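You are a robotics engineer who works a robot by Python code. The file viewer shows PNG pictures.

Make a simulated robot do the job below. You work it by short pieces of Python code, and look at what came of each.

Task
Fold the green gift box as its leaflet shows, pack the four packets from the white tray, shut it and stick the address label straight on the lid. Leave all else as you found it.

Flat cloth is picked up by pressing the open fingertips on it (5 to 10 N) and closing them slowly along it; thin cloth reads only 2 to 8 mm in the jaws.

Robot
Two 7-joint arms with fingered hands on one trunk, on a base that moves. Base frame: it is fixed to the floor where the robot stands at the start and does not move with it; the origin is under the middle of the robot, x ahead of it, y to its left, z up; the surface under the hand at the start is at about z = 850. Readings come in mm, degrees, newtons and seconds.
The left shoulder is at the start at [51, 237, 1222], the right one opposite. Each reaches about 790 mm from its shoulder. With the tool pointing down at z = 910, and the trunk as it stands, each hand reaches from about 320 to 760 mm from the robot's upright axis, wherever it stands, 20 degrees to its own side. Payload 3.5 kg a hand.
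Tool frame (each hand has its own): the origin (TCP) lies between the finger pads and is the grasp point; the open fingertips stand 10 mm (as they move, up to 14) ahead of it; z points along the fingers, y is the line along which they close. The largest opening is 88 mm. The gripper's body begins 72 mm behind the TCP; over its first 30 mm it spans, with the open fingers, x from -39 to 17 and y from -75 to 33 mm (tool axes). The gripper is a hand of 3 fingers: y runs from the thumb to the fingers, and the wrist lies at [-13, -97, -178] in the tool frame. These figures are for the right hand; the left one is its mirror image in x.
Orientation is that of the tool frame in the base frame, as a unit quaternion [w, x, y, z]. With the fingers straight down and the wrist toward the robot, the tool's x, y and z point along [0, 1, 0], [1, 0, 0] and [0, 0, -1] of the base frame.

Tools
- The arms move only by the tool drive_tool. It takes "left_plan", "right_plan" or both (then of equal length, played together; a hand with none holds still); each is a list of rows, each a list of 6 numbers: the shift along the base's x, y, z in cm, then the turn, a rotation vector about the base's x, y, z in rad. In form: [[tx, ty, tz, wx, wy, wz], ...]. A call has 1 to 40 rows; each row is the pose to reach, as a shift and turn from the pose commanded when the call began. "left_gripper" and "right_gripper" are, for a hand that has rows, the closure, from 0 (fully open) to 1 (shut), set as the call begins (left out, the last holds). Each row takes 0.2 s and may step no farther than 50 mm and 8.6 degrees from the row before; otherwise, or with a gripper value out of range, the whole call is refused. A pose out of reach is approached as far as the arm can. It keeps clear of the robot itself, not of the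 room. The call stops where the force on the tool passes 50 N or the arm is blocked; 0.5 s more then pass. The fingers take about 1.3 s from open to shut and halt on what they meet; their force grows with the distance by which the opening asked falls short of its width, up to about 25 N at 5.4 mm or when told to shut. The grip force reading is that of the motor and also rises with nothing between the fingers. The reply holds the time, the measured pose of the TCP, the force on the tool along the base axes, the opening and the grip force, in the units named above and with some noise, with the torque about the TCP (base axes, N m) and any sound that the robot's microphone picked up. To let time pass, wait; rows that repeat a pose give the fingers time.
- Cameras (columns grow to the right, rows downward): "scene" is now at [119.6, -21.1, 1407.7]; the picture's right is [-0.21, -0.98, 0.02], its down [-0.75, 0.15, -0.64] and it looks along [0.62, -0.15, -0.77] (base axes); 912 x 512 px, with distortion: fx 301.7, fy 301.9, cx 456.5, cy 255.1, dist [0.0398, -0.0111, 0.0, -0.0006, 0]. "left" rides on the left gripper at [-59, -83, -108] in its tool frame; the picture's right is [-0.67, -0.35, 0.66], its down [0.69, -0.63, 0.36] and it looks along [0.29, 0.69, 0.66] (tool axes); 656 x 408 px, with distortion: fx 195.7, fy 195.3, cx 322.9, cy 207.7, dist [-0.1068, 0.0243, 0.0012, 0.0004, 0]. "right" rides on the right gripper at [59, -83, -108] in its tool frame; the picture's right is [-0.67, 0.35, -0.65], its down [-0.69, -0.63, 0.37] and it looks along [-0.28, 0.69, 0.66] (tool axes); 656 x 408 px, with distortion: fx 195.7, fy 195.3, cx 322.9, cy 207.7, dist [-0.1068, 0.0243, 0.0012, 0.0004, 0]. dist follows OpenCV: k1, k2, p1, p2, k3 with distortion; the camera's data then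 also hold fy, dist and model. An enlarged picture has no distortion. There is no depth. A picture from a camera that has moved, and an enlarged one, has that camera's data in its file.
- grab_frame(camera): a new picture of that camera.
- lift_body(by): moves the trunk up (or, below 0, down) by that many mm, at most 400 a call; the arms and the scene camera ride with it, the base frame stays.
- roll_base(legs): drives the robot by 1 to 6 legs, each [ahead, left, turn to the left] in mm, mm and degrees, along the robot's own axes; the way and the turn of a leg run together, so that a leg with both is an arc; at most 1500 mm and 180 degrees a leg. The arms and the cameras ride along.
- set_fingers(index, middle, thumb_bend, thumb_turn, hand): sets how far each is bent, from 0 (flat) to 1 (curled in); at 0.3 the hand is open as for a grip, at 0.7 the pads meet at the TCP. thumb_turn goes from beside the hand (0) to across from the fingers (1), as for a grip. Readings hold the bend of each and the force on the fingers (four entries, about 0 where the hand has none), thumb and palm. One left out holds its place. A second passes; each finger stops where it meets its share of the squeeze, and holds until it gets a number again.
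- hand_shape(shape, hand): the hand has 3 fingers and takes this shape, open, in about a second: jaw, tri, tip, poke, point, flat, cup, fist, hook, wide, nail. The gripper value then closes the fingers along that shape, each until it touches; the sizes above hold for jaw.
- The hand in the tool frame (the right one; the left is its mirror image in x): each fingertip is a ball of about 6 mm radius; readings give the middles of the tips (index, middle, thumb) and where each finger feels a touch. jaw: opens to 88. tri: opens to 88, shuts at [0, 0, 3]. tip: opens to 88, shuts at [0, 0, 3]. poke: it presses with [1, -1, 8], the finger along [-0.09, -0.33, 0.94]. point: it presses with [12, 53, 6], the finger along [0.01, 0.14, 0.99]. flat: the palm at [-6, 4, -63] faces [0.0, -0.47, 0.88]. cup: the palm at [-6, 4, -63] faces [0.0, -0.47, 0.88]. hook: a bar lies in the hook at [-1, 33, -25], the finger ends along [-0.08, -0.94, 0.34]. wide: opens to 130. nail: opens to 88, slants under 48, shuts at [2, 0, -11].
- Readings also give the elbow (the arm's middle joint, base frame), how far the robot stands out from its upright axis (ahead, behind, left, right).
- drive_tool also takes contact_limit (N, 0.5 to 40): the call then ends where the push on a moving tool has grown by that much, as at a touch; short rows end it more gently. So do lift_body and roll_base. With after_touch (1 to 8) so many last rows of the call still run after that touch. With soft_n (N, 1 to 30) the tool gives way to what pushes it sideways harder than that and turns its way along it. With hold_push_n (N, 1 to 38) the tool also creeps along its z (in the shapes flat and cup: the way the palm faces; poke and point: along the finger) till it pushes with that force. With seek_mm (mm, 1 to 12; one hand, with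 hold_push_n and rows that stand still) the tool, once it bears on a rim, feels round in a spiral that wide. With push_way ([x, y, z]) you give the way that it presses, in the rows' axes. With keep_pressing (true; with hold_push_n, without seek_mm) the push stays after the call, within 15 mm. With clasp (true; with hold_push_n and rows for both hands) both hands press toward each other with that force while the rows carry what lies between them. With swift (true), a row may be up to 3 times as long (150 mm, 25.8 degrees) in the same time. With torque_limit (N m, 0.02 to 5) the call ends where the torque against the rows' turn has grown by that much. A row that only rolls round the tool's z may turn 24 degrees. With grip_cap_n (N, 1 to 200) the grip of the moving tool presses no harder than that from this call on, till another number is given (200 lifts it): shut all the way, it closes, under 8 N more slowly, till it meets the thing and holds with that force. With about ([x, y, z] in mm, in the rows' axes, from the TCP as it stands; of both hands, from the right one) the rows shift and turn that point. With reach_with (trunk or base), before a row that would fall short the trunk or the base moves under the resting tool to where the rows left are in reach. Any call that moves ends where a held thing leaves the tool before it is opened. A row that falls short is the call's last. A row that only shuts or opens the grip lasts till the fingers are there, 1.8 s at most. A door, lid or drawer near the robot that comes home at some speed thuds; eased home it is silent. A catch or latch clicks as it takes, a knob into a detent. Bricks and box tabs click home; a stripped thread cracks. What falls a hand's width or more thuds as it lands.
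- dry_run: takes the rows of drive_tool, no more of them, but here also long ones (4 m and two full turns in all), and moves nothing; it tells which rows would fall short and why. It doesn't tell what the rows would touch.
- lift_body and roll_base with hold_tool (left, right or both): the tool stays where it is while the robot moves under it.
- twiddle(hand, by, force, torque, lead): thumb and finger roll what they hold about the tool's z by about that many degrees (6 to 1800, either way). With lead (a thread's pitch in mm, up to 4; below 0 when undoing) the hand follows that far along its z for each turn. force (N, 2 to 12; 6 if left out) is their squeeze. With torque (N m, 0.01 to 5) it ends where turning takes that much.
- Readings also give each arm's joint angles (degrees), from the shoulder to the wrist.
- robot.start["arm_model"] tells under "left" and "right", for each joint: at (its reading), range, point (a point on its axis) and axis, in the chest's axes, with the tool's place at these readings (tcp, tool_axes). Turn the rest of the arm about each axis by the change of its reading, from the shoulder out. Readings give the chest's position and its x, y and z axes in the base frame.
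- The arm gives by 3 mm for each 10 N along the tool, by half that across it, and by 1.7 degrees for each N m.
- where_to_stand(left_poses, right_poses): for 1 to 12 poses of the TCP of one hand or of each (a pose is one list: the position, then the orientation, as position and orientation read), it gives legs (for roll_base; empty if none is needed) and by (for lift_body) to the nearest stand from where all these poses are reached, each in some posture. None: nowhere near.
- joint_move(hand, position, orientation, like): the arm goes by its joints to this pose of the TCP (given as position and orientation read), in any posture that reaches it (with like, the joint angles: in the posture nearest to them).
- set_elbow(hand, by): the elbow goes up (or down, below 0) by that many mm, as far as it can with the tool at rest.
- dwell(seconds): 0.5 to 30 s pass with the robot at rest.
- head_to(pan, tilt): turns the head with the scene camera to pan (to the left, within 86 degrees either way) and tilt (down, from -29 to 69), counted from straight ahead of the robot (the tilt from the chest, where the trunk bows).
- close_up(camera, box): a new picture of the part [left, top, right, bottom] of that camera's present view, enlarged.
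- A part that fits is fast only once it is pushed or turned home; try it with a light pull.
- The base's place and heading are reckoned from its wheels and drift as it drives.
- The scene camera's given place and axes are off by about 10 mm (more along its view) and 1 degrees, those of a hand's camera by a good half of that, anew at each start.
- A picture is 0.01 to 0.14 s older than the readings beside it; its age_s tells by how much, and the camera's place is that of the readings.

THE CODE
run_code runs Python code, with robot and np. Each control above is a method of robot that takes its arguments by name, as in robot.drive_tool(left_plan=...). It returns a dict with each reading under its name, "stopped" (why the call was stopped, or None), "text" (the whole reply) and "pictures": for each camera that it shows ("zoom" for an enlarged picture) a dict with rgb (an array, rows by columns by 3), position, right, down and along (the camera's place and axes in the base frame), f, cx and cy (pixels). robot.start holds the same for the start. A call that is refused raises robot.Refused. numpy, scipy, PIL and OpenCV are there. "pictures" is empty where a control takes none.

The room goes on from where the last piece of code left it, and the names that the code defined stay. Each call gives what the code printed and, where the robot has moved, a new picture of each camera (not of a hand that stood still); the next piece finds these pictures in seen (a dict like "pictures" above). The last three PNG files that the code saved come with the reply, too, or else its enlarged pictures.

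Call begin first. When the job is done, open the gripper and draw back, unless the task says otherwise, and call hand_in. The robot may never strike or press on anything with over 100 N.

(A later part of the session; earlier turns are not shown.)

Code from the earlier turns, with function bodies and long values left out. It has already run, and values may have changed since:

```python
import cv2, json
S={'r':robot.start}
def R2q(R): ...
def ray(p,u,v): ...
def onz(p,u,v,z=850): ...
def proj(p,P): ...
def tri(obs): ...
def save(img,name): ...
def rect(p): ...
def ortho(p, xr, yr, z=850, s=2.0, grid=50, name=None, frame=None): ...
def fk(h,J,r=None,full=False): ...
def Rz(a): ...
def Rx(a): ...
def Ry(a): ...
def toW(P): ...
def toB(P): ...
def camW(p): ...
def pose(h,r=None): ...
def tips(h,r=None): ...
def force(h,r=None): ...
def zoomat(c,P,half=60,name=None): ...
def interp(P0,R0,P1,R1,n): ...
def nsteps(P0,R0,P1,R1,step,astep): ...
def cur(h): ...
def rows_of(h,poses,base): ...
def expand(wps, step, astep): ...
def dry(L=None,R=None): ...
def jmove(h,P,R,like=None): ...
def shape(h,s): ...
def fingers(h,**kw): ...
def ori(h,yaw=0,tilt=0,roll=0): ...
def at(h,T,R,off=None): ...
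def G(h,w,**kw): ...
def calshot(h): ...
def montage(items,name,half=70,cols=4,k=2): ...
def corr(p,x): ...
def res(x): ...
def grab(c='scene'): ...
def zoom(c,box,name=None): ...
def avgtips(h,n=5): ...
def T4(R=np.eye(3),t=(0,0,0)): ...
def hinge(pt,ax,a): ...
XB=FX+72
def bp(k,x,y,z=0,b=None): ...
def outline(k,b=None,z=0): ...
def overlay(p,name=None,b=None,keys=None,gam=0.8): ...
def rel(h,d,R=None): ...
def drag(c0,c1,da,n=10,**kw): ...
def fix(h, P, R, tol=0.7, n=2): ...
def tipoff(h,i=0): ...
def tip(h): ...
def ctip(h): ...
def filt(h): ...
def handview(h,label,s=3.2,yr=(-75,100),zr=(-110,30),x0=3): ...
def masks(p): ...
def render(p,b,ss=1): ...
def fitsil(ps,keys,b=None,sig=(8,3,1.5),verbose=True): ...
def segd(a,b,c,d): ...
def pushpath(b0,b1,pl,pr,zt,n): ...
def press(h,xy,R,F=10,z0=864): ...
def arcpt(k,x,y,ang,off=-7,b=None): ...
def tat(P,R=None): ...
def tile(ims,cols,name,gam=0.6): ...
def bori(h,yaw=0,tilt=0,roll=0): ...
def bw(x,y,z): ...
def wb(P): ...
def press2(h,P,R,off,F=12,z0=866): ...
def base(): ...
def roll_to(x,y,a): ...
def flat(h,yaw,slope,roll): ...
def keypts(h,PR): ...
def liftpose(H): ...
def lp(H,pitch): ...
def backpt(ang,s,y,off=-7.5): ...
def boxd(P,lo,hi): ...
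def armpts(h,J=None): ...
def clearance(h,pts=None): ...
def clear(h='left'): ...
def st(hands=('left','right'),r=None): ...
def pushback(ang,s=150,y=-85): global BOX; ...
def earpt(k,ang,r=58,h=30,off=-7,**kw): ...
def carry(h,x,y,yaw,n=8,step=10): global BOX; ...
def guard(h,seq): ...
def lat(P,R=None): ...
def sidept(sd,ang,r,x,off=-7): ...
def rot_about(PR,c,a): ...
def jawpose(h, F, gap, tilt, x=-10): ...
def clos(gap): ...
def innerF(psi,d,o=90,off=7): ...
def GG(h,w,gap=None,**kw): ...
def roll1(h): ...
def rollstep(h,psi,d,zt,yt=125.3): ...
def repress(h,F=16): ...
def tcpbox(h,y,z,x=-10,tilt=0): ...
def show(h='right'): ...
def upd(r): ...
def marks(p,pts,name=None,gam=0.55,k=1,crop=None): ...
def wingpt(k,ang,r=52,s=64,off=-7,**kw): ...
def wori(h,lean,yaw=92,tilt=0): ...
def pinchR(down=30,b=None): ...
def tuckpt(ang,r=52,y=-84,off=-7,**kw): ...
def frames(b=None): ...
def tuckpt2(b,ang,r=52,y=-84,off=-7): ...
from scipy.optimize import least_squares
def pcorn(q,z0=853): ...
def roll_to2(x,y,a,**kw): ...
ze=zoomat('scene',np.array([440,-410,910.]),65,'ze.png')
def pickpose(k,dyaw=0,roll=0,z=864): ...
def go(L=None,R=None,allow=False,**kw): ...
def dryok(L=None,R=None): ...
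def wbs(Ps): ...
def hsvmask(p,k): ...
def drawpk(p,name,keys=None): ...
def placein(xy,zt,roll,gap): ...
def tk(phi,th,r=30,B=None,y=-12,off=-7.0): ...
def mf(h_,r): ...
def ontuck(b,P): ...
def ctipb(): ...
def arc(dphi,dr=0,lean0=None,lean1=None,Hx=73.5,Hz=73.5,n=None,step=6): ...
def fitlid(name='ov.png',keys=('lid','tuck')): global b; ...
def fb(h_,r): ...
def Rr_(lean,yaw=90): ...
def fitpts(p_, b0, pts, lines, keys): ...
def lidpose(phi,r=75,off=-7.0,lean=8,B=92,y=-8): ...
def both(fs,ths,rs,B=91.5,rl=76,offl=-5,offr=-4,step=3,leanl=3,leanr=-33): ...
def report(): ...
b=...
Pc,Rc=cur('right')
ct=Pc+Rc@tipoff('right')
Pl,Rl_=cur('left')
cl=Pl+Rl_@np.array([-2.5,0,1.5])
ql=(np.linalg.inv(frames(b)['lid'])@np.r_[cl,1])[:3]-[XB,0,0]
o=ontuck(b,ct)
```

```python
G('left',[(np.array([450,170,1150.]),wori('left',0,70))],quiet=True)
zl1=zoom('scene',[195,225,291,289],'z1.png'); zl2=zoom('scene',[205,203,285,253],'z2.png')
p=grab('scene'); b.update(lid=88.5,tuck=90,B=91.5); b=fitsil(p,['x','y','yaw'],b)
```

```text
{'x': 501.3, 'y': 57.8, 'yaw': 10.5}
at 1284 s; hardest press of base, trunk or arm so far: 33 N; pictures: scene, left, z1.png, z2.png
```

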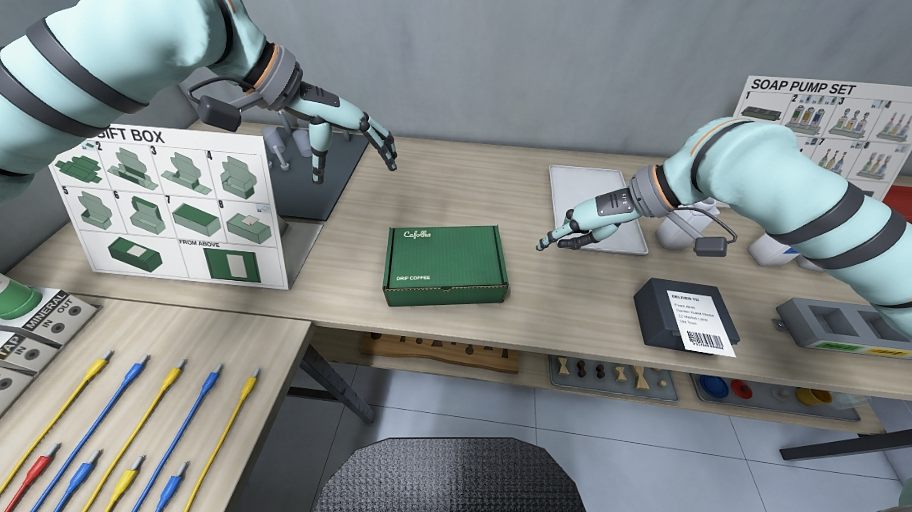

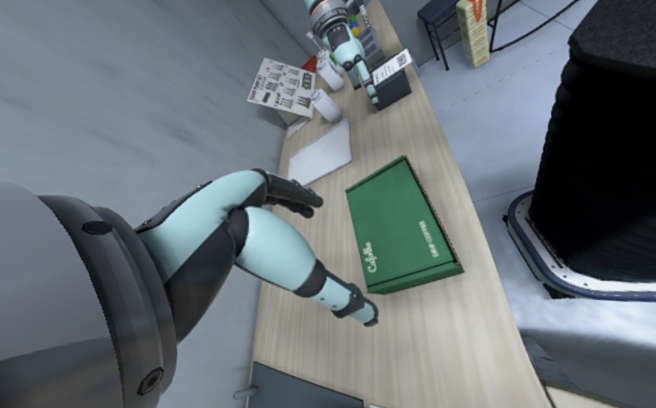

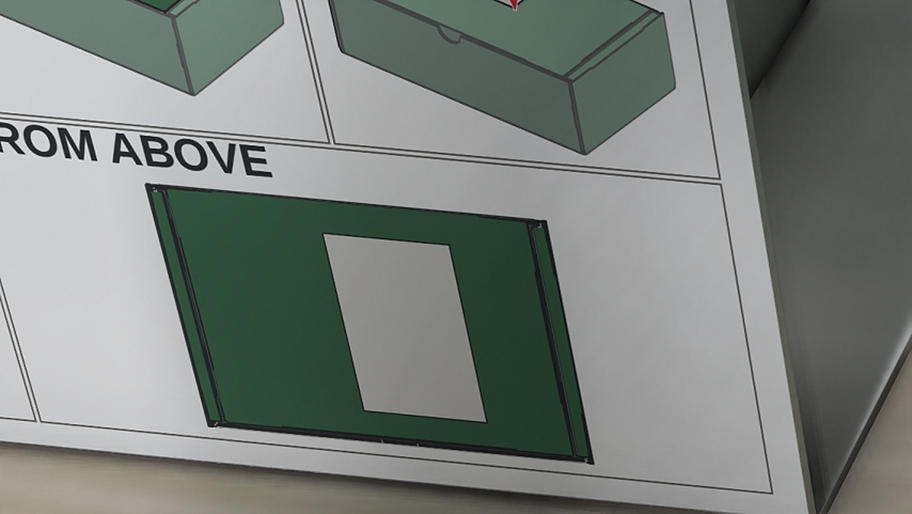

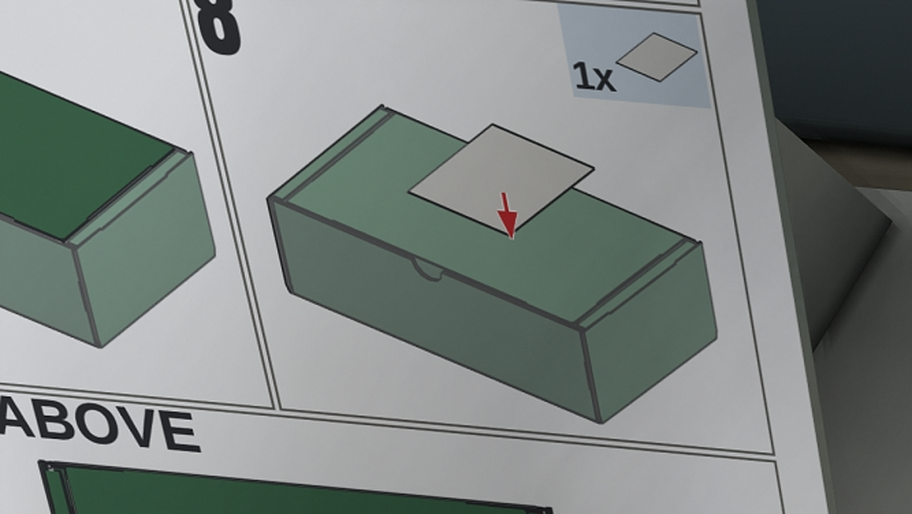

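```python
BOX=dict(b)
Hm=cv2.getPerspectiveTransform(np.float32([(146,184),(546,221),(593,463),(208,426)]),np.float32([(78.5,119),(78.5,-119),(-78.5,-119),(-78.5,119)]))
L_=cv2.perspectiveTransform(np.float32([[(323,233),(449,245),(486,422),(364,410)]]),Hm)[0]; print(np.round(L_,1),L_.mean(0))
zs1=zoomat('scene',np.array([440,-410,915.]),48,'z1.png')
zr=zoomat('right',np.array([430,-410,915.]),70,'z2.png'); zl=zoomat('left',np.array([430,-410,915.]),35,'z3.png')
print(zs1['position'],zr['position'],zl['position'])
```

```text
[[ 57.6  17.9]
 [ 57.4 -57.4]
 [-57.5 -57.2]
 [-57.2  17.7]] [  0.1 -19.7]
[ 120.6   -8.3 1413.5] [ 378.6 -246.6 1142. ] [ 359.4  214.6 1256.8]
at 1284 s; hardest press of base, trunk or arm so far: 33 N; pictures: z1.png, z2.png, z3.png
```

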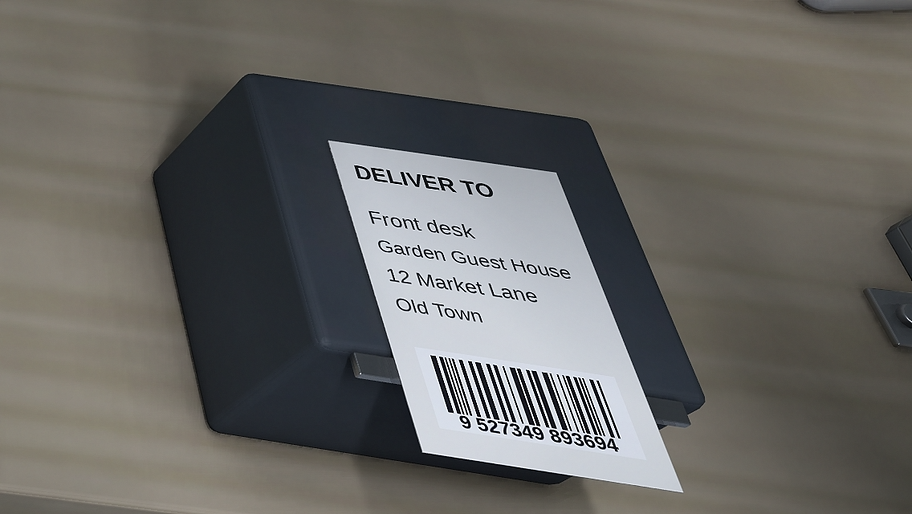

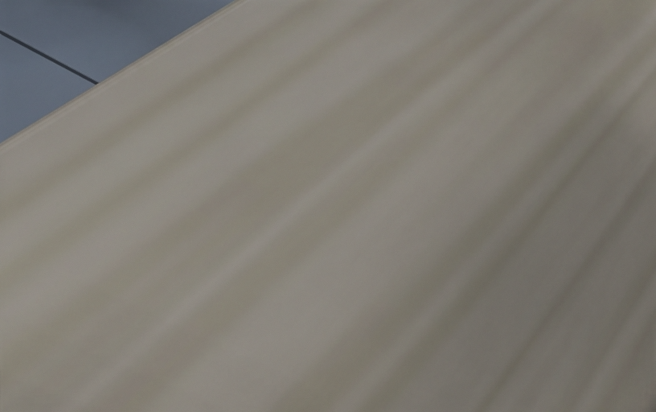

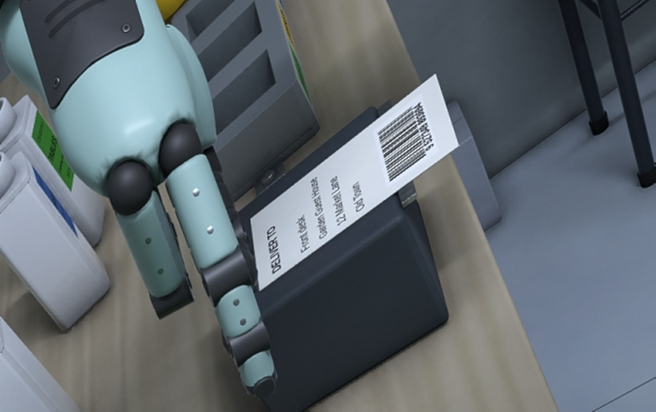

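```python
def lcorn(q,L=115,W_=75):
    x,y,z,a,pit,rol=q; Rm=Rz(a)@Ry(pit)@Rx(rol)
    return np.array([np.array([x,y,z])+Rm@np.array([sx*L/2,sy*W_/2,0]) for sx,sy in [(1,1),(1,-1),(-1,-1),(-1,1)]])
uv1=np.array([(329,140),(556,172),(683,492),(421,451)],float); uv2=np.array([(371,146),(562,191),(640,487),(417,428)],float)
for p_,uv in ((zs1,uv1),(ze,uv2)):
    s=least_squares(lambda q:(proj(p_,lcorn(q))-uv).ravel(),[430,-410,922,0,0,0]); print(np.round(s.x,1),np.round(s.fun,1))
    s2=least_squares(lambda q:(proj(p_,lcorn(np.r_[q,0,0]))-uv).ravel(),[430,-410,922,0]); print(np.round(s2.x,1),np.round(s2.fun,1))
    if p_ is zs1: LAB=np.r_[s2.x,0,0]
print(np.round(lcorn(LAB),1))
for bt,tp_ in (((153,182),(245,75)),((211,432),(318,347))):
    B_=onz(zs1,*bt,850); o,w_=ray(zs1,*tp_); t=((B_-o)[:2]@w_[:2])/(w_[:2]@w_[:2]); print(np.round(B_,1),np.round(o+t*w_,1))
for nm,(u,v) in {'barL_back':(351,352),'barL_front':(355,372),'barR_front':(690,420),'topFR':(705,402),'topBR':(590,120)}.items(): print(nm,np.round(onz(zs1,u,v,LAB[2]-1.5),1))
print([np.round(tri([(zs1,*a),(ze,*c)])[0],1) for a,c in zip(uv1,uv2)])
```

```text
[ 417.1 -405.9  926.3   -2.2    0.6   -1.3] [-0.4  0.1  0.3 -0.1 -0.2  0.1  0.3 -0.2]
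[ 416.6 -405.3  927.1   -1.9] [ 1.2 -2.  -0.8 -0.6 -2.2  1.7  2.   0.6]
[ 416.4 -407.4  925.5   -2.1    0.5   -1.2] [-0.1  0.2  0.1 -0.2 -0.1  0.2  0.1 -0.2]
[ 416.  -406.8  926.6   -1.9] [ 1.1 -1.2 -0.7 -0.7 -1.6  1.1  1.3  0.5]
[[ 475.3 -369.8  927.1]
 [ 472.8 -444.7  927.1]
 [ 357.9 -440.9  927.1]
 [ 360.4 -366.   927.1]]
[ 499.4 -350.   850. ] [ 500.8 -348.3  924.4]
[ 394.9 -348.1  850. ] [ 395.6 -347.6  920.6]
barL_back [ 392.6 -354.4  925.6]
barL_front [ 385.6 -353.6  925.6]
barR_front [ 384.2 -455.1  925.6]
topFR [ 391.3 -462.5  925.6]
topBR [ 498.3 -466.6  925.6]
[array([ 473.9, -369.6,  927.4]), array([ 469.9, -442.7,  930.4]), array([ 356.4, -439. ,  931. ]), array([ 359.5, -365. ,  928.6])]
at 1284 s; hardest press of base, trunk or arm so far: 33 N; pictures: none, as the robot has not moved
```

```python
h='right'
R=ori(h,50,0)
w=[at(h,np.array([470,-300,1030.]),ori(h,70,0)),at(h,np.array([487,-400,990.]),R),at(h,np.array([487,-400,944.]),R)]
dryok(R=w); G(h,w[:2],quiet=True); st(h); G(h,w[2:],step=12,hold=1,quiet=True); st(h); print(tip(h))
zs=[]
for i in range(14):
    r=G(h,[rel(h,(0,0,-1.2))],step=1.2,hold=2,quiet=True); f=mf(h,r); zs.append((round(cur(h)[0][2],1),round(pose(h)[0][2],1),round(tip(h)[2],1),round(f[2],1),r['right_finger forces'][0]))
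    if f[2]>2.0: break
print(zs); zt_=zoomat('scene',tip(h),45,'z.png')
G(h,[rel(h,(0,0,60))],step=15,quiet=True);
```

```text
R P [ 461.6 -446.4  990.6] F [-0.2  0.7  0. ] ff [0.0, 0.1, 0.1, 0.1, 0.0] J [-8, 91, 3, 96, 134, -63, -32] el [123, -557, 1218] disp 205
R P [ 461.6 -446.3  945.4] F [-0.3 -0.7  0.1] ff [0.0, 0.0, 0.0, 0.0, 0.0] J [-4, 85, -3, 94, 128, -61, -34] el [128, -556, 1185] disp 161
[ 486.  -398.6  945.1]
[(np.float64(943.3), np.float64(944.4), np.float64(944.2), np.float64(0.2), 0.1), (np.float64(942.1), np.float64(941.8), np.float64(941.6), np.float64(-0.2), 0.0), (np.float64(940.7), np.float64(940.1), np.float64(939.9), np.float64(0.2), 0.0), (np.float64(939.3), np.float64(938.2), np.float64(937.9), np.float64(-0.1), 0.1), (np.float64(938.2), np.float64(938.5), np.float64(938.1), np.float64(-0.1), 0.1), (np.float64(936.9), np.float64(936.6), np.float64(936.2), np.float64(-0.1), 0.0), (np.float64(935.6), np.float64(935.2), np.float64(934.9), np.float64(0.1), 0.0), (np.float64(934.3), np.float64(933.7), np.float64(933.4), np.float64(0.3), 0.1), (np.float64(932.9), np.float64(932.1), np.float64(931.8), np.float64(0.1), 0.1), (np.float64(931.8), np.float64(932.1), np.float64(931.7), np.float64(-0.2), 0.0), (np.float64(930.9), np.float64(932.5), np.float64(932.2), np.float64(0.1), 0.0), (np.float64(929.7), np.float64(929.8), np.float64(929.5), np.float64(0.9), 0.8), (np.float64(928.5), np.float64(929.0), np.float64(929.0), np.float64(1.7), 1.9), (np.float64(927.3), np.float64(928.8), np.float64(929.0), np.float64(4.4), 5.0)]
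at 1300 s; hardest press of base, trunk or arm so far: 33 N; pictures: scene, right, z.png
```

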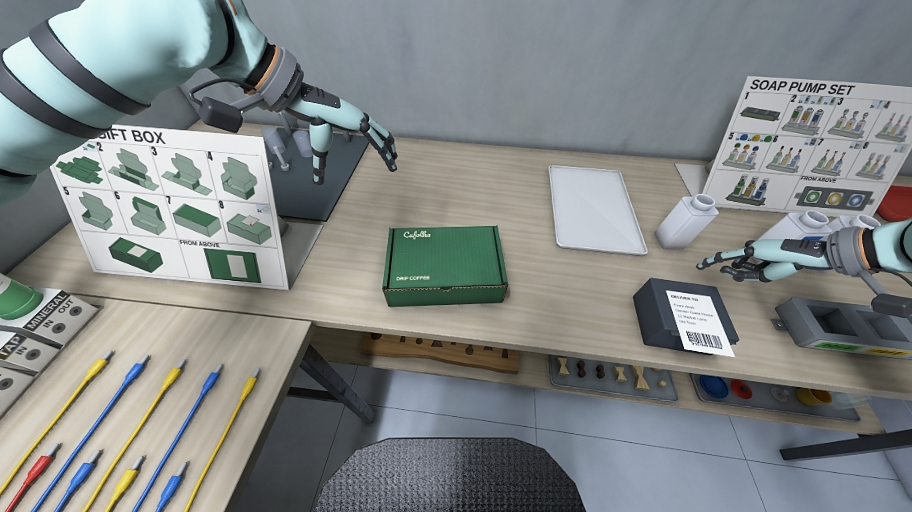

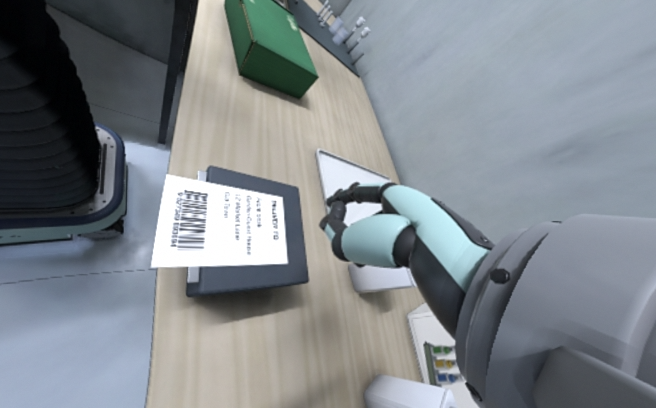

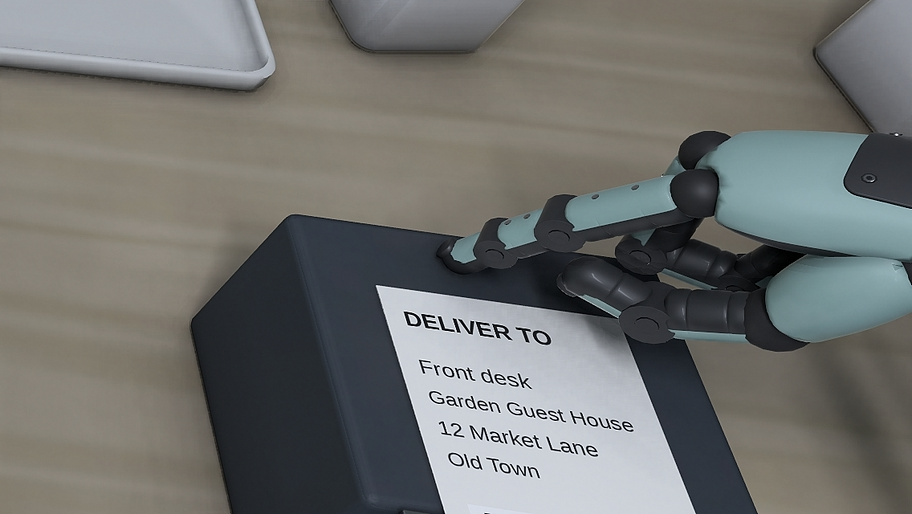

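```python
G(h,[(np.array([470,-400,1060.]),ori(h,20,15))],quiet=True); shape(h,'jaw')
roll_to2(-85,-32,5); st()
p=grab('scene'); BOX=fitsil(p,['x','y','yaw'],dict(BOX))
def Rh(pitch,yaw=0): return ori('right',yaw,90-pitch)
Ppick=np.array([368,-405,925.5])
w=[(np.array([370,-400,1050.]),Rh(45)),(np.array([330,-405,1000.]),Rh(0,-2)),(np.array([320,-405,926.]),Rh(0,-2)),(Ppick,Rh(0,-2))]
dry(R=w); print([keypts(h,x) for x in w])
w2=[(np.array([340,-400,990.]),Rh(0,-2)),(np.array([380,-200,1000.]),Rh(10,5)),(bw(-49,-20,140),Rh(15,BOX['yaw'])),(bw(-49,-20,100),Rh(15,BOX['yaw']))]
dry(R=w+w2); print([keypts(h,x) for x in w2])
```

```text
right jaw [[4.5, 50.5, 2.0], [-9.5, 45.7, 4.3], [1.3, -47.4, 2.2]] [0.31, 0.34, 0.34, 0.97]
base [-81.2 -33.6   4.6] None
L P [ 369.3  140.6 1149.8] F [0.1 0.9 0. ] ff [0.0, 0.1, 0.0, 0.1, 0.0] J [74, 63, -44, 105, 126, -86, 14] el [146, 431, 1235] ltable 310
R P [ 358.2 -432.1 1058.4] F [-0.2  0.4  0.2] ff [0.0, 0.1, 0.0, 0.0, 0.0] J [-41, 91, 36, 119, 90, -34, 22] el [-45, -572, 1251] disp 280
{'x': 501.1, 'y': 58.4, 'yaw': 10.5}
every row is in reach
right fingertips at the last pose, as now bent (base frame): [[448.0, -231.0, 976.0], [445.0, -245.0, 976.0], [446.0, -235.0, 876.0]]
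[{'wrist': [176, -413, 1107], 'flange': [252, -413, 1090], 'cam': [235, -341, 1068]}, {'wrist': [152, -412, 903], 'flange': [218, -414, 945], 'cam': [224, -342, 917]}, {'wrist': [142, -412, 829], 'flange': [208, -414, 871], 'cam': [214, -342, 843]}, {'wrist': [190, -412, 828], 'flange': [256, -414, 870], 'cam': [262, -342, 842]}]
every row is in reach
right fingertips at the last pose, as now bent (base frame): [[658.0, 166.0, 998.0], [658.0, 152.0, 998.0], [631.0, 163.0, 902.0]]
[{'wrist': [162, -407, 893], 'flange': [228, -409, 935], 'cam': [234, -337, 907]}, {'wrist': [190, -230, 935], 'flange': [262, -223, 965], 'cam': [255, -152, 937]}, {'wrist': [265, -19, 942], 'flange': [338, -5, 966], 'cam': [322, 65, 938]}, {'wrist': [265, -19, 902], 'flange': [338, -5, 926], 'cam': [322, 65, 898]}]
at 1305 s; hardest press of base, trunk or arm so far: 33 N; pictures: scene, right, left
```

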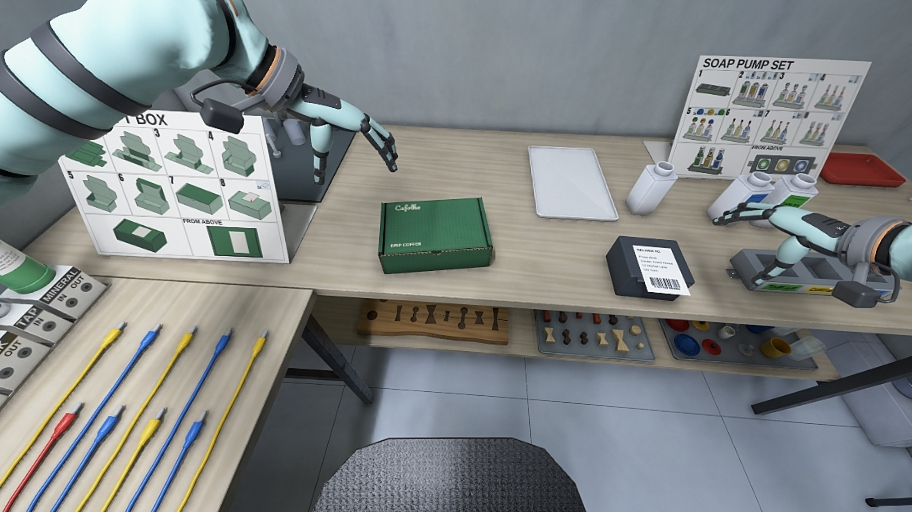

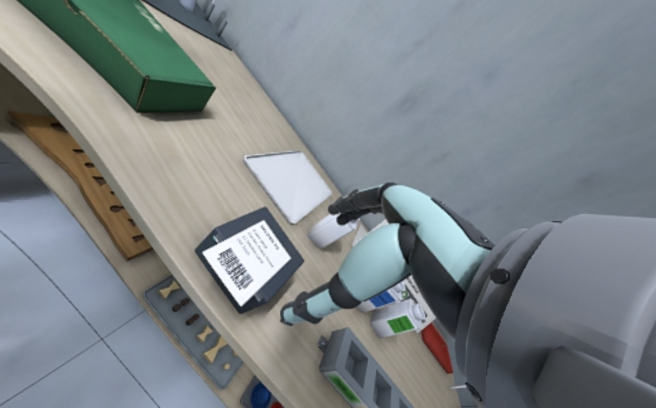

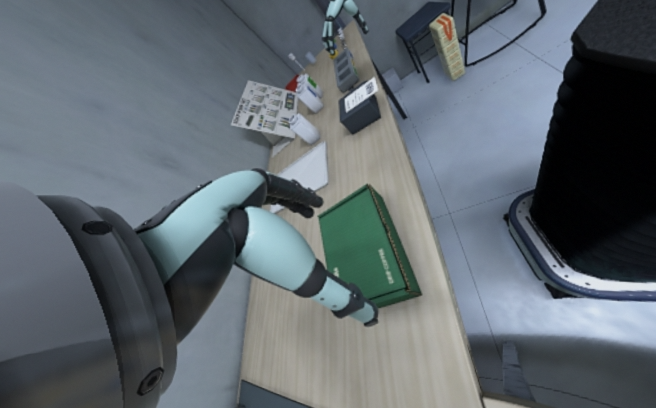

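```python
G(h,w[:1],astep=5,quiet=True); st(h)
G(h,[(np.array([330,-400,1010.]),Rh(15,-2))],astep=5,rg=1.0,grip_cap_n=6,quiet=True); st(h)
G(h,[(np.array([370,-200,1010.]),Rh(15,5))],quiet=True); st(h)
G(h,[(bw(-49,-20,135),Rh(15,BOX['yaw']))],step=20,quiet=True); st(h); print(np.round(armpts(h)),S['r']['right_fingertips'],S['r']['right_grip_width'])
# left camera from the side
def lookat_left(Pc,T,yaw,tilt):
    R=ori('left',yaw,tilt); return (Pc-R@np.array([-59,-83,-108.]),R)
zz=zoomat('left',bw(-70,-20,120),80,'z.png'); print(wb(zz['position']))
```

```text
R P [ 371.9 -400.2 1050.5] F [-0.2 -0.5 -0.2] ff [0.0, 0.0, 0.0, 0.0, 0.1] J [-18, 48, 17, 135, 23, -42, 52] el [-85, -501, 1031] disp 237
R P [ 329.9 -399.1 1009.3] F [-0.5  1.1  0.1] ff [0.0, 0.0, 0.0, 0.0, 0.0] J [-24, 12, 18, 122, -14, 18, 27] el [-150, -345, 946] table 195
R P [ 367.7 -198.2 1013. ] F [-0.6 -0.5 -0.1] ff [0.0, 0.0, 0.0, 0.0, 0.1] J [-16, -5, -6, 123, -24, 10, 13] el [-113, -245, 926] table 161
R P [456.2  29.3 983.5] F [-0.5 -0.2  0. ] ff [0.0, 0.1, 0.0, 0.1, 0.1] J [25, 5, -45, 85, 68, 56, -91] el [99, -255, 940] table 71
[[ -40. -200. 1216.]
 [ -26. -265. 1218.]
 [   7. -269. 1133.]
 [  97. -252.  942.]
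 [ 156. -179.  922.]
 [ 263.  -17.  938.]
 [ 313.   -8.  958.]] [[5.1, 0.7, 2.7], [-9.6, 0.9, 2.9], [-1.4, -4.0, 1.9]] 0.0
[-192.9  170.3  405.8]
at 1320 s; hardest press of base, trunk or arm so far: 33 N; pictures: scene, right, z.png
```

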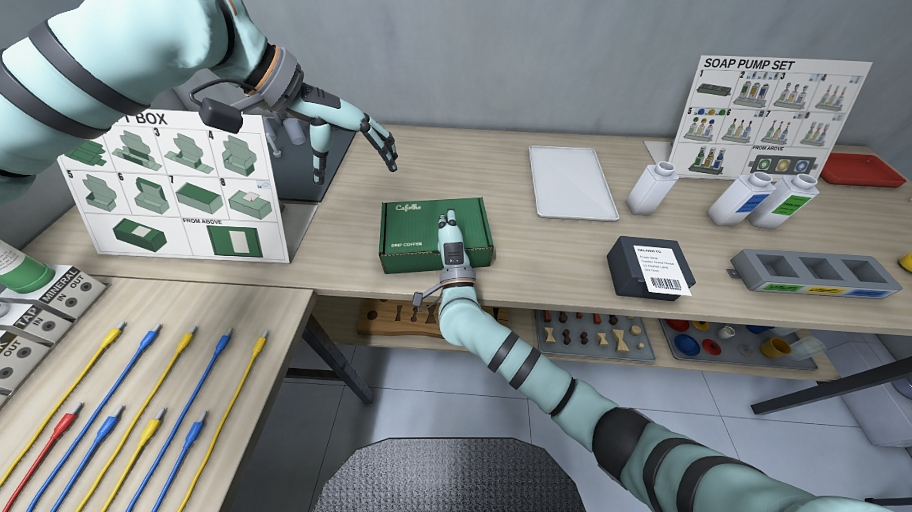

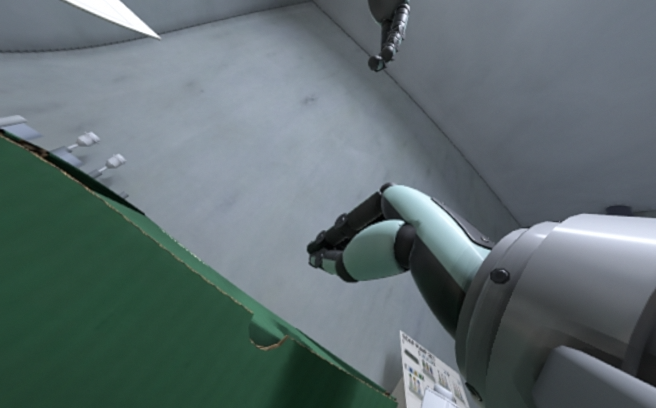

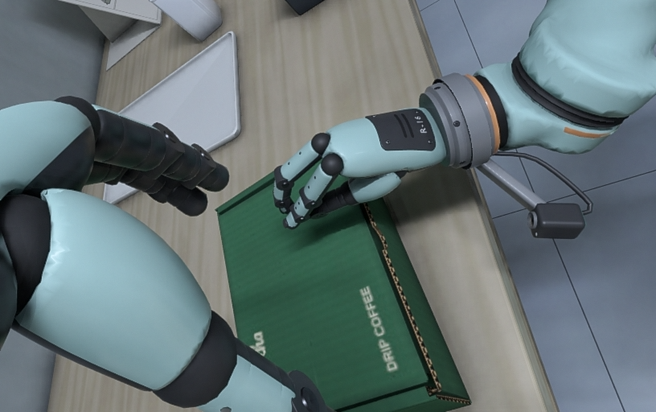

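```python
r=GG(h,[cur(h)],gap=14,hold=4,quiet=True); print(r['right_fingertips'],r['right_bend'],r['right_grip_width'])
for pit in (15,10):
    G(h,[(bw(-49,-20,120),Rh(pit,BOX['yaw']))],step=10,quiet=True)
    r=G(h,[(bw(-49,-20,86),Rh(pit,BOX['yaw']))],step=3,contact_limit=1.2,quiet=True)
    print(pit,np.round(wb(pose(h)[0]),1),r['stopped'] is not None,r['right_finger forces'],np.round(armpts(h)[4:]),clearance(h)['table'])
    zoomat('right',bw(-70,-20,80),130,'z%d.png'%pit)
    G(h,[(bw(-49,-20,125),Rh(pit,BOX['yaw']))],step=10,quiet=True)
p=grab('scene'); BOX=fitsil(p,['x','y','yaw'],dict(BOX))
```

```text
[[5.2, 6.2, 4.7], [-8.9, 6.7, 2.5], [0.1, -8.5, 1.5]] [0.65, 0.69, 0.68, 1.0] 0.0
  >> stopped in row 11 (right hand): the force on the tool changed by as much as was asked; the commanded pose now lies on the row's line, as far along as the tool got
R P [458.1  29.8 944.9] F [0.1 0.1 0.1] ff [0.1, 0.0, 0.0, 0.0, 0.0] J [26, 5, -48, 77, 62, 61, -83] el [99, -250, 940] table 46
   ["stopped in row 11 (right hand): the force on the tool changed by as much as was asked; the commanded pose now lies on the row's line, as far along as the tool got"]
15 [-47.4 -20.4  94.9] True [0.1, 0.0, 0.0, 0.0, 0.0, 0.0] [[ 157. -179.  910.]
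 [ 263.  -17.  900.]
 [ 314.   -8.  920.]] 46.41425910982905
Traceback (most recent call last):
  File "code14", line 9, in G
    def G(h,w,**kw): return go(**{('L' if h=='left' else 'R'):w},**kw)
                            ~~^^^^^^^^^^^^^^^^^^^^^^^^^^^^^^^^^^^^^^^^
  File "code132", line 3, in go
    r=_go1(L=L,R=R,**kw)
  File "code69", line 17, in go
    for h,s in expand(wps,15,5).items(): guard(h,s)
                                         ~~~~~^^^^^
  File "code69", line 13, in guard
    if ds[n]<rad+8: raise RuntimeError('guard: %s %s near %s %.0f at %s'%(h,k,n,ds[n],np.round(Q)))
                    ^^^^^^^^^^^^^^^^^^^^^^^^^^^^^^^^^^^^^^^^^^^^^^^^^^^^^^^^^^^^^^^^^^^^^^^^^^^^^^^
RuntimeError: guard: right wrist near table 79 at [270. -18. 871.]
at 1330 s; hardest press of base, trunk or arm so far: 33 N; pictures: scene, right, z15.png
```

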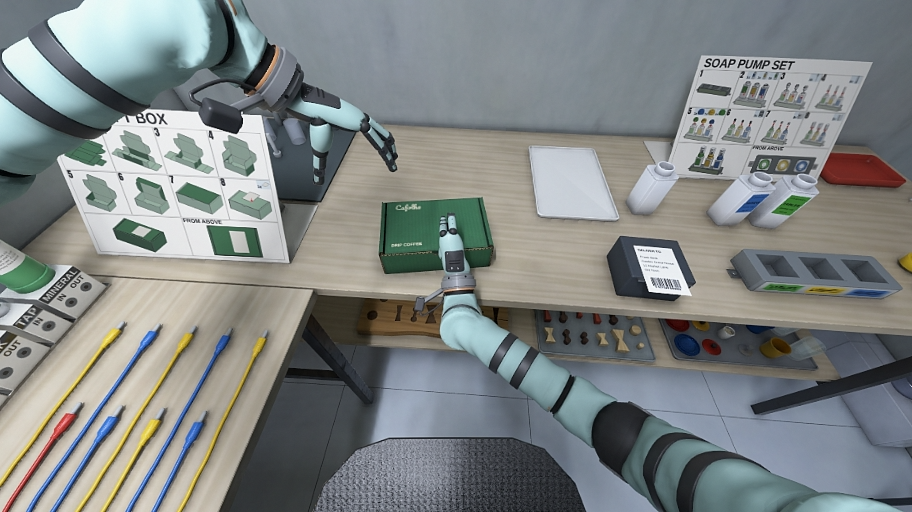

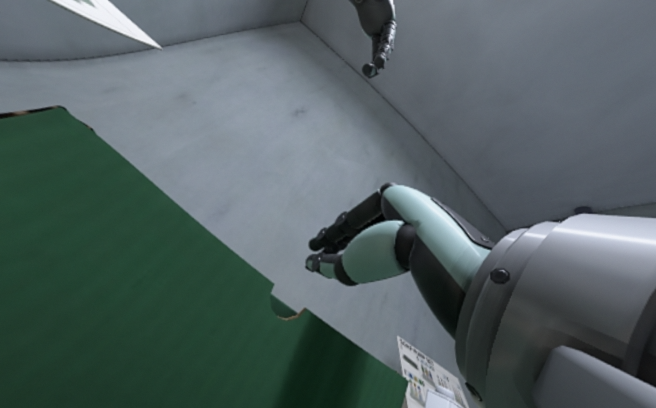

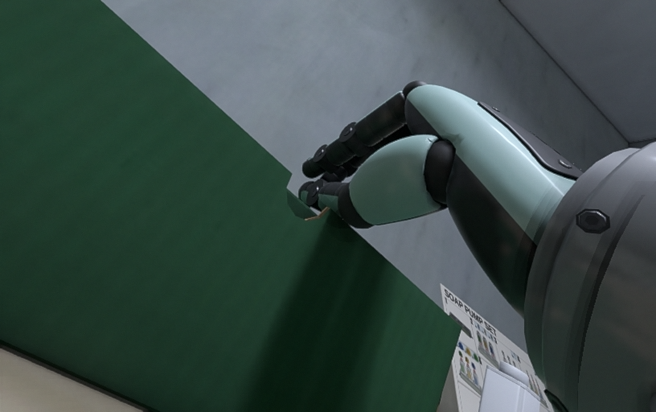

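```python
G(h,[(bw(-60,-20,150),Rh(10,BOX['yaw']))],quiet=True)
w=[(np.array([360,-200,1000.]),Rh(5,3)),(np.array([322,-390,975.]),Rh(0,-2)),(np.array([325,-404,926.]),Rh(0,-2))]
dryok(R=w); GG(h,w,gap=40,quiet=True); st(h); print(np.round(tips(h),1),np.round(armpts(h)))
zs2=zoomat('scene',np.array([400,-405,925.]),48,'z1.png'); zr2=zoomat('right',np.array([375,-405,925.]),130,'z2.png')
print(np.round(proj(zs2,lcorn(LAB))))
```

```text
R P [ 324.5 -400.3  928.7] F [-0.2  0.4  0.1] ff [0.1, 0.0, 0.0, 0.1, 0.0] J [-11, 51, -31, 93, 35, 92, -52] el [-58, -496, 1016] table 152
[[ 328.1 -395.3  948.7]
 [ 326.7 -410.1  949. ]
 [ 326.9 -400.3  907.6]] [[ -41. -202. 1216.]
 [ -39. -269. 1217.]
 [ -51. -340. 1162.]
 [ -60. -495. 1017.]
 [   4. -482.  946.]
 [ 144. -407.  835.]
 [ 188. -408.  868.]]
[[315.  92.]
 [510. 111.]
 [612. 363.]
 [393. 339.]]
at 1336 s; hardest press of base, trunk or arm so far: 33 N; pictures: scene, right, z1.png, z2.png
```

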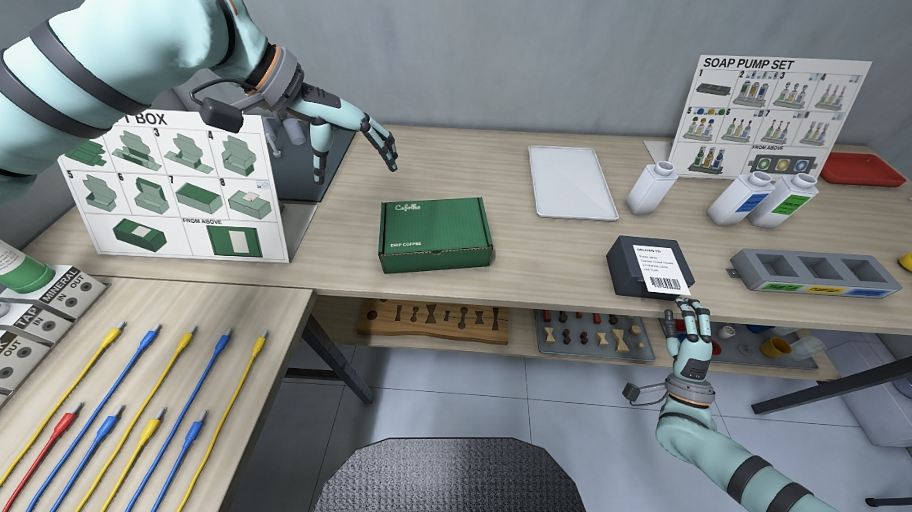

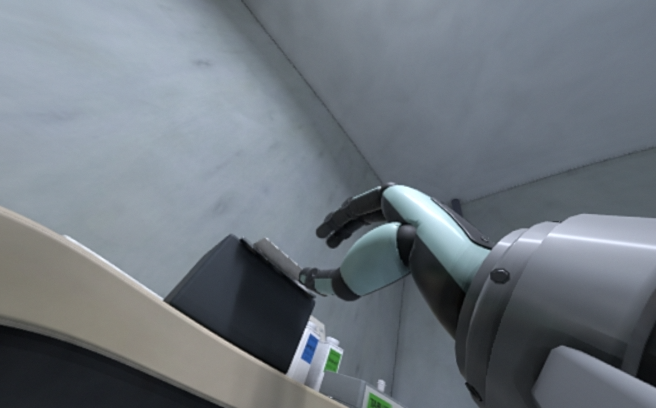

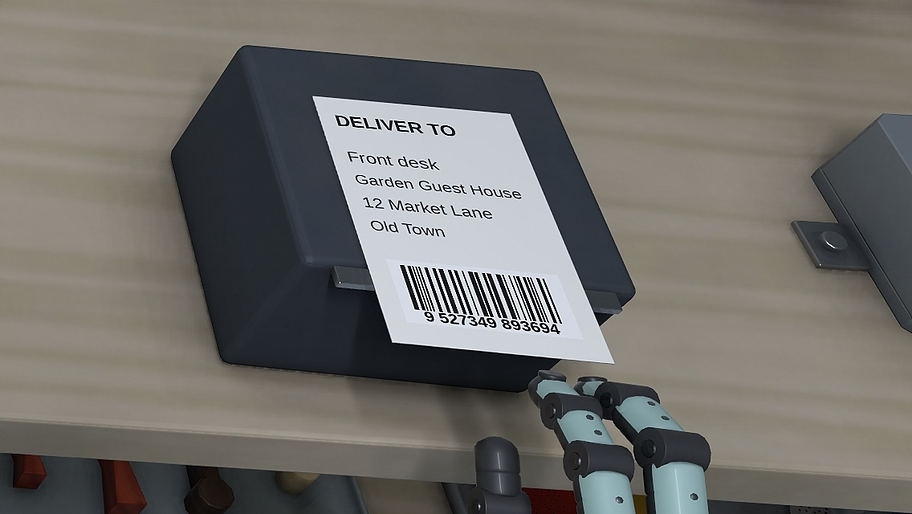

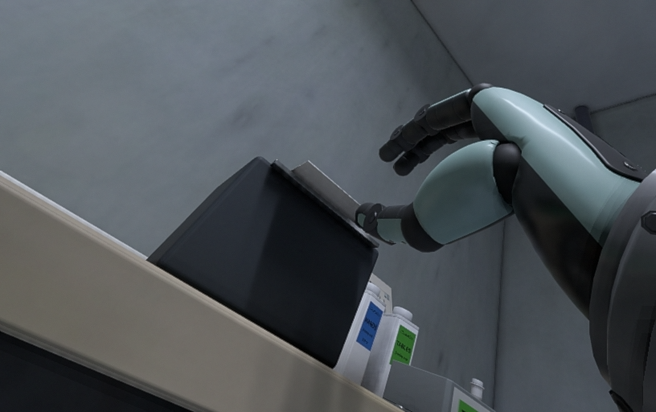

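```python
c=np.array([onz(zs2,u,v,925.5) for u,v in ((313,96),(510,114),(614,363),(392,343))]); print(np.round(c,1))
mid=(c[2]+c[3])/2; d=(c[0]+c[1]-c[2]-c[3])/2; la=np.degrees(np.arctan2(d[1],d[0])); print(mid,la,np.linalg.norm(d),np.linalg.norm(c[2]-c[3]))
u_=d/np.linalg.norm(d); Rp=Rh(0,la); Ppick=mid+u_*8.0+np.array([0,1,0]); Ppick[2]=925.5; print(Ppick)
G(h,[(Ppick-u_*30,Rp)],step=6,hold=3,quiet=True); st(h)
r=G(h,[(Ppick,Rp)],step=5,hold=3,contact_limit=2,quiet=True); st(h); print(np.round(tips(h),1))
zoomat('scene',np.array([390,-405,925.]),43,'z1.png'); zoomat('right',np.array([372,-405,925.]),90,'z2.png');
```

```text
[[ 474.7 -369.6  925.5]
 [ 473.  -445.7  925.5]
 [ 359.  -442.9  925.5]
 [ 359.9 -366.4  925.5]]
[ 359.4 -404.6  925.5] -1.532122743768649 114.49129097943413 76.48673017052243
[ 367.4 -403.8  925.5]
R P [ 336.8 -403.1  924.6] F [ 0.1  0.3 -0.1] ff [0.1, 0.0, 0.1, 0.1, 0.0] J [-9, 50, -32, 90, 36, 92, -50] el [-49, -492, 1013] table 139
R P [ 370.  -404.   926.2] F [ 0.4 -0.1  0.1] ff [0.0, 0.0, 0.0, 0.1, 0.0] J [-4, 50, -33, 86, 38, 90, -49] el [-24, -488, 1010] table 108
[[ 373.6 -399.   946.2]
 [ 372.4 -413.7  946.5]
 [ 372.3 -404.1  905.1]]
at 1339 s; hardest press of base, trunk or arm so far: 33 N; pictures: scene, right, z1.png, z2.png
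```

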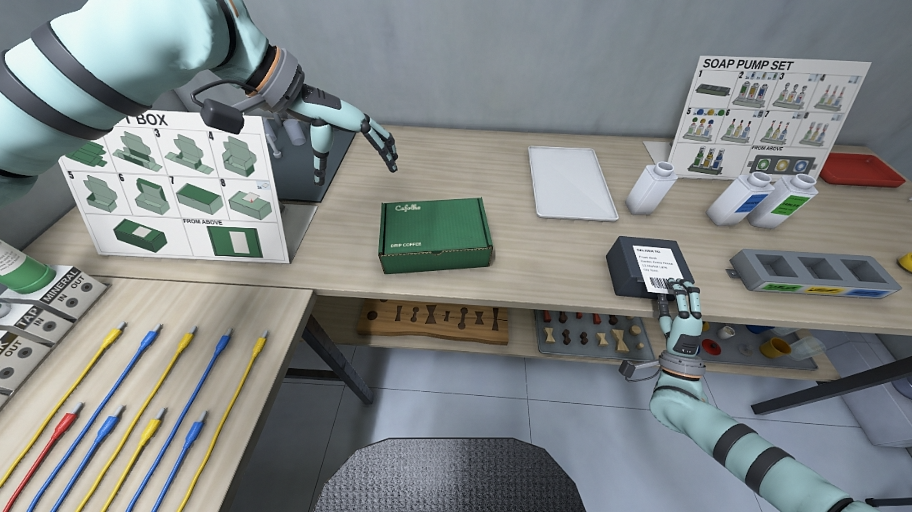

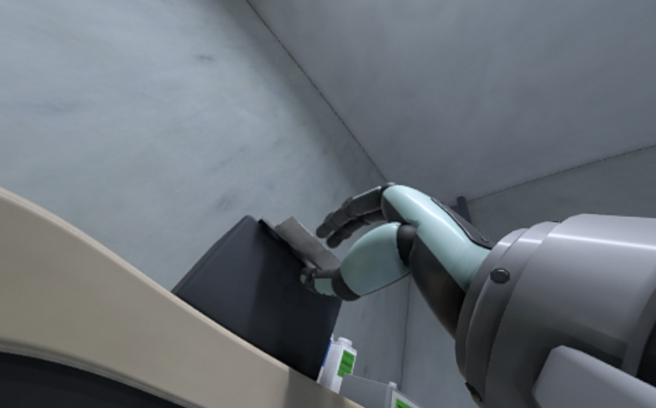

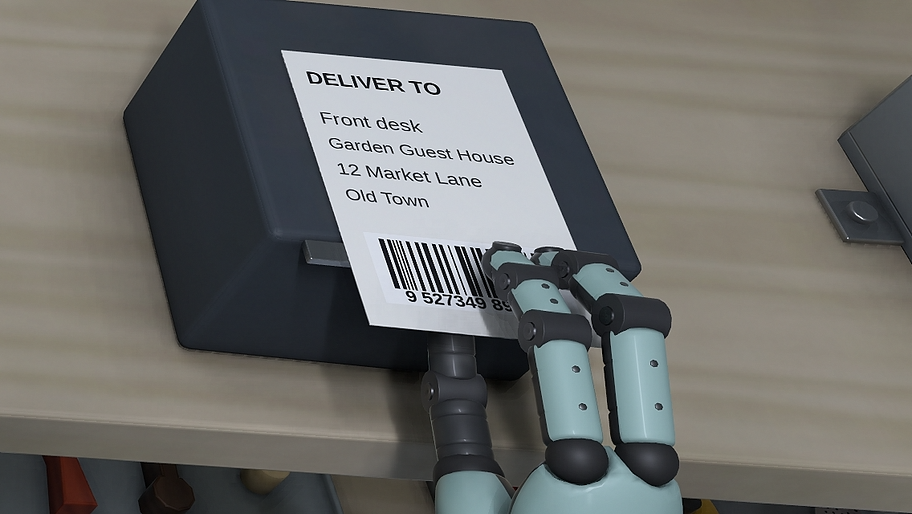

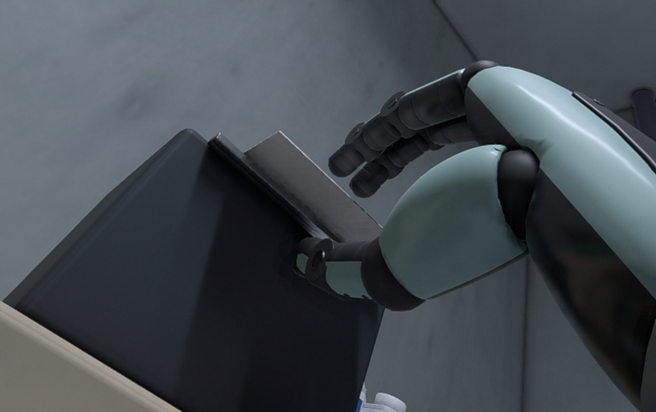

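```python
r=GG(h,[(Ppick+[0,0,0.5],Rp)],gap=20,hold=4,quiet=True); st(h); print(np.round(tips(h),1))
r=G(h,[cur(h)],rg=1.0,grip_cap_n=7,hold=8,quiet=True); st(h); print(np.round(tips(h),1),r['right_grip_width'],r['right_fingertips'])
r=G(h,[cur(h)],rg=1.0,grip_cap_n=14,hold=4,quiet=True); st(h); print(np.round(tips(h),1),r['right_grip_width'],r['right_fingertips'],mf(h,r))
zoomat('scene',np.array([390,-405,925.]),43,'z1.png'); zoomat('right',np.array([372,-405,925.]),90,'z2.png');
```

```text
R P [ 367.4 -404.1  926.7] F [ 0.2  0.3 -0.1] ff [0.0, 0.0, 0.0, 0.0, 0.1] J [-4, 50, -33, 86, 38, 90, -49] el [-24, -490, 1012] table 109
[[ 370.1 -399.3  936.1]
 [ 370.2 -412.8  937.5]
 [ 369.5 -403.4  916.2]]
R P [ 367.4 -404.1  926.7] F [ 0.3 -0.3  0.1] ff [4.0, 2.5, 0.1, 6.6, 0.0] J [-4, 50, -33, 86, 38, 90, -49] el [-24, -490, 1012] table 109
[[ 370.1 -398.9  930.9]
 [ 369.7 -414.1  931.1]
 [ 369.  -404.1  921.7]] 0.0 [[5.2, 4.2, 2.6], [-10.0, 4.4, 2.5], [0.0, -5.0, 1.6]]
R P [ 367.4 -404.   926.8] F [ 0.3 -0.   0.3] ff [8.5, 5.4, 0.1, 12.9, 0.0] J [-4, 50, -33, 86, 38, 90, -49] el [-24, -490, 1012] table 109
[[ 369.8 -402.3  928.9]
 [ 370.4 -413.1  929.7]
 [ 369.5 -404.5  921.5]] 0.0 [[1.7, 2.1, 2.4], [-9.0, 2.9, 3.2], [-0.5, -5.3, 2.1]] [ 0.3 -0.   0.3]
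at 1344 s; hardest press of base, trunk or arm so far: 33 N; pictures: scene, right, z1.png, z2.png
```

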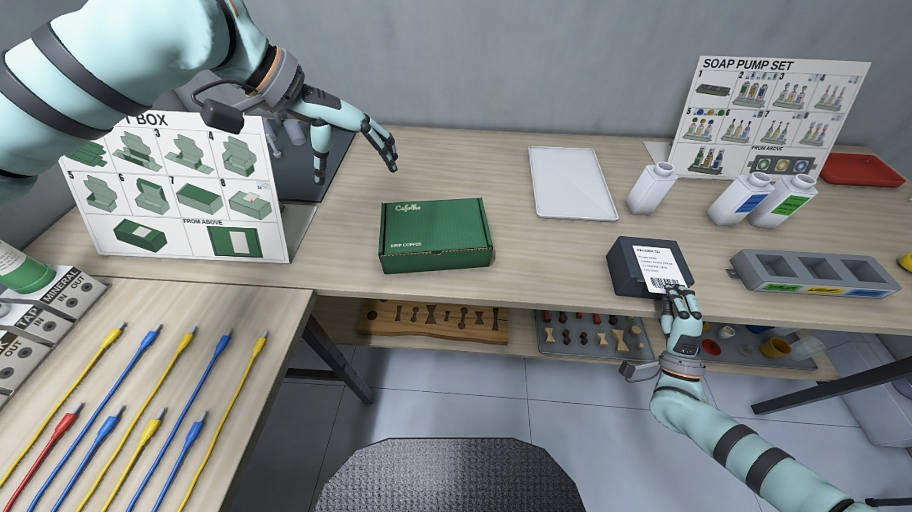

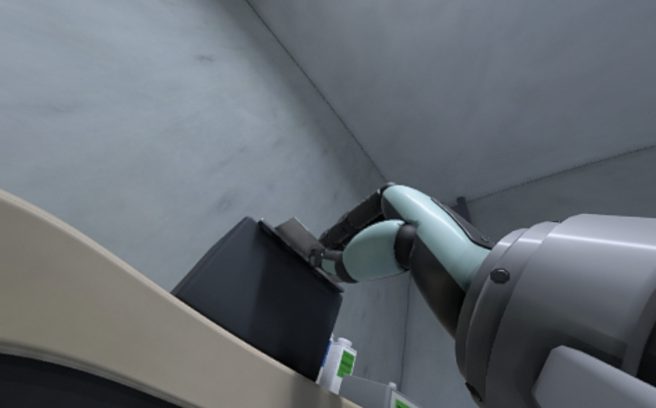

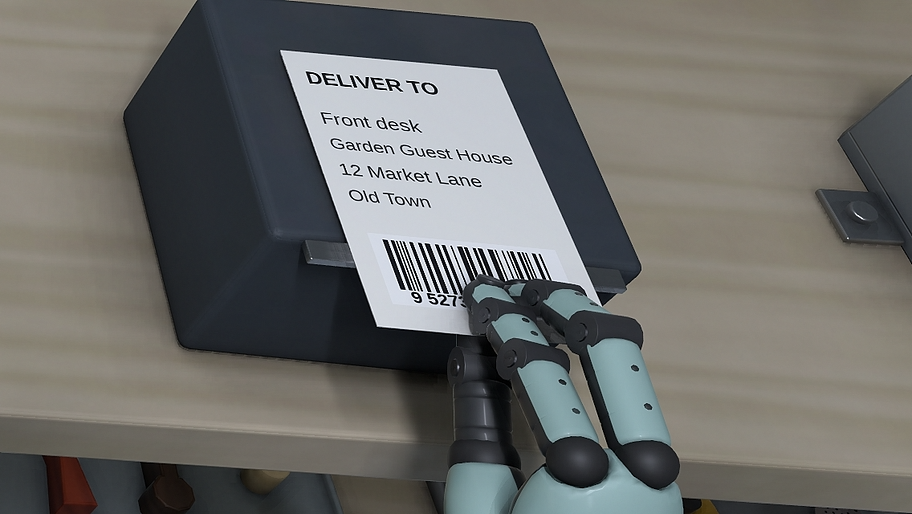

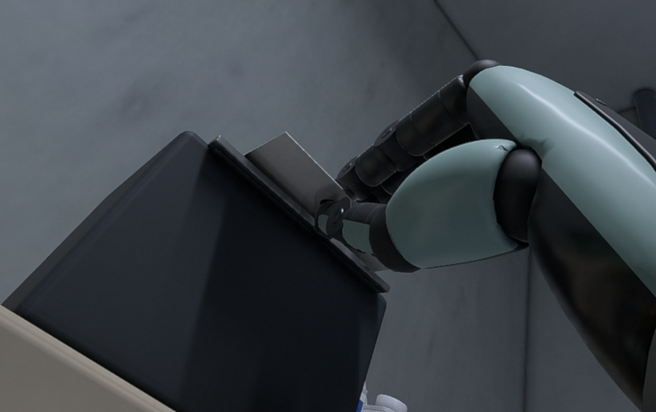

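```python
for d_ in ((-3,0,1.5),(-4,0,2),(-5,0,3),(-6,0,5)):
    r=G(h,[rel(h,d_)],step=2,hold=2,quiet=True); f=mf(h,r); print(np.round(pose(h)[0],1),np.round(f,1),r['right_finger forces'][:4],[l for l in r['text'].split('\n') if 'sound' in l or 'click' in l or 'hear' in l])
    if np.linalg.norm(f)>5: break
zoomat('scene',np.array([390,-405,925.]),43,'z1.png'); zoomat('right',pose(h)[0]+[20,0,0],110,'z2.png');
```

```text
[ 363.3 -404.5  927.1] [0.  0.2 0.2] [8.7, 5.1, 0.0, 0.1] []
[ 359.8 -405.9  929.7] [0.3 0.5 0. ] [7.7, 5.7, 0.0, 0.0] []
[ 354.5 -405.6  931.3] [0.2 0.6 0.1] [7.8, 5.5, 0.0, 0.0] []
[ 349.2 -405.1  935.9] [-0.2 -0.1  0.2] [7.7, 5.6, 0.0, 0.0] []
at 1349 s; hardest press of base, trunk or arm so far: 33 N; pictures: scene, right, z1.png, z2.png
```

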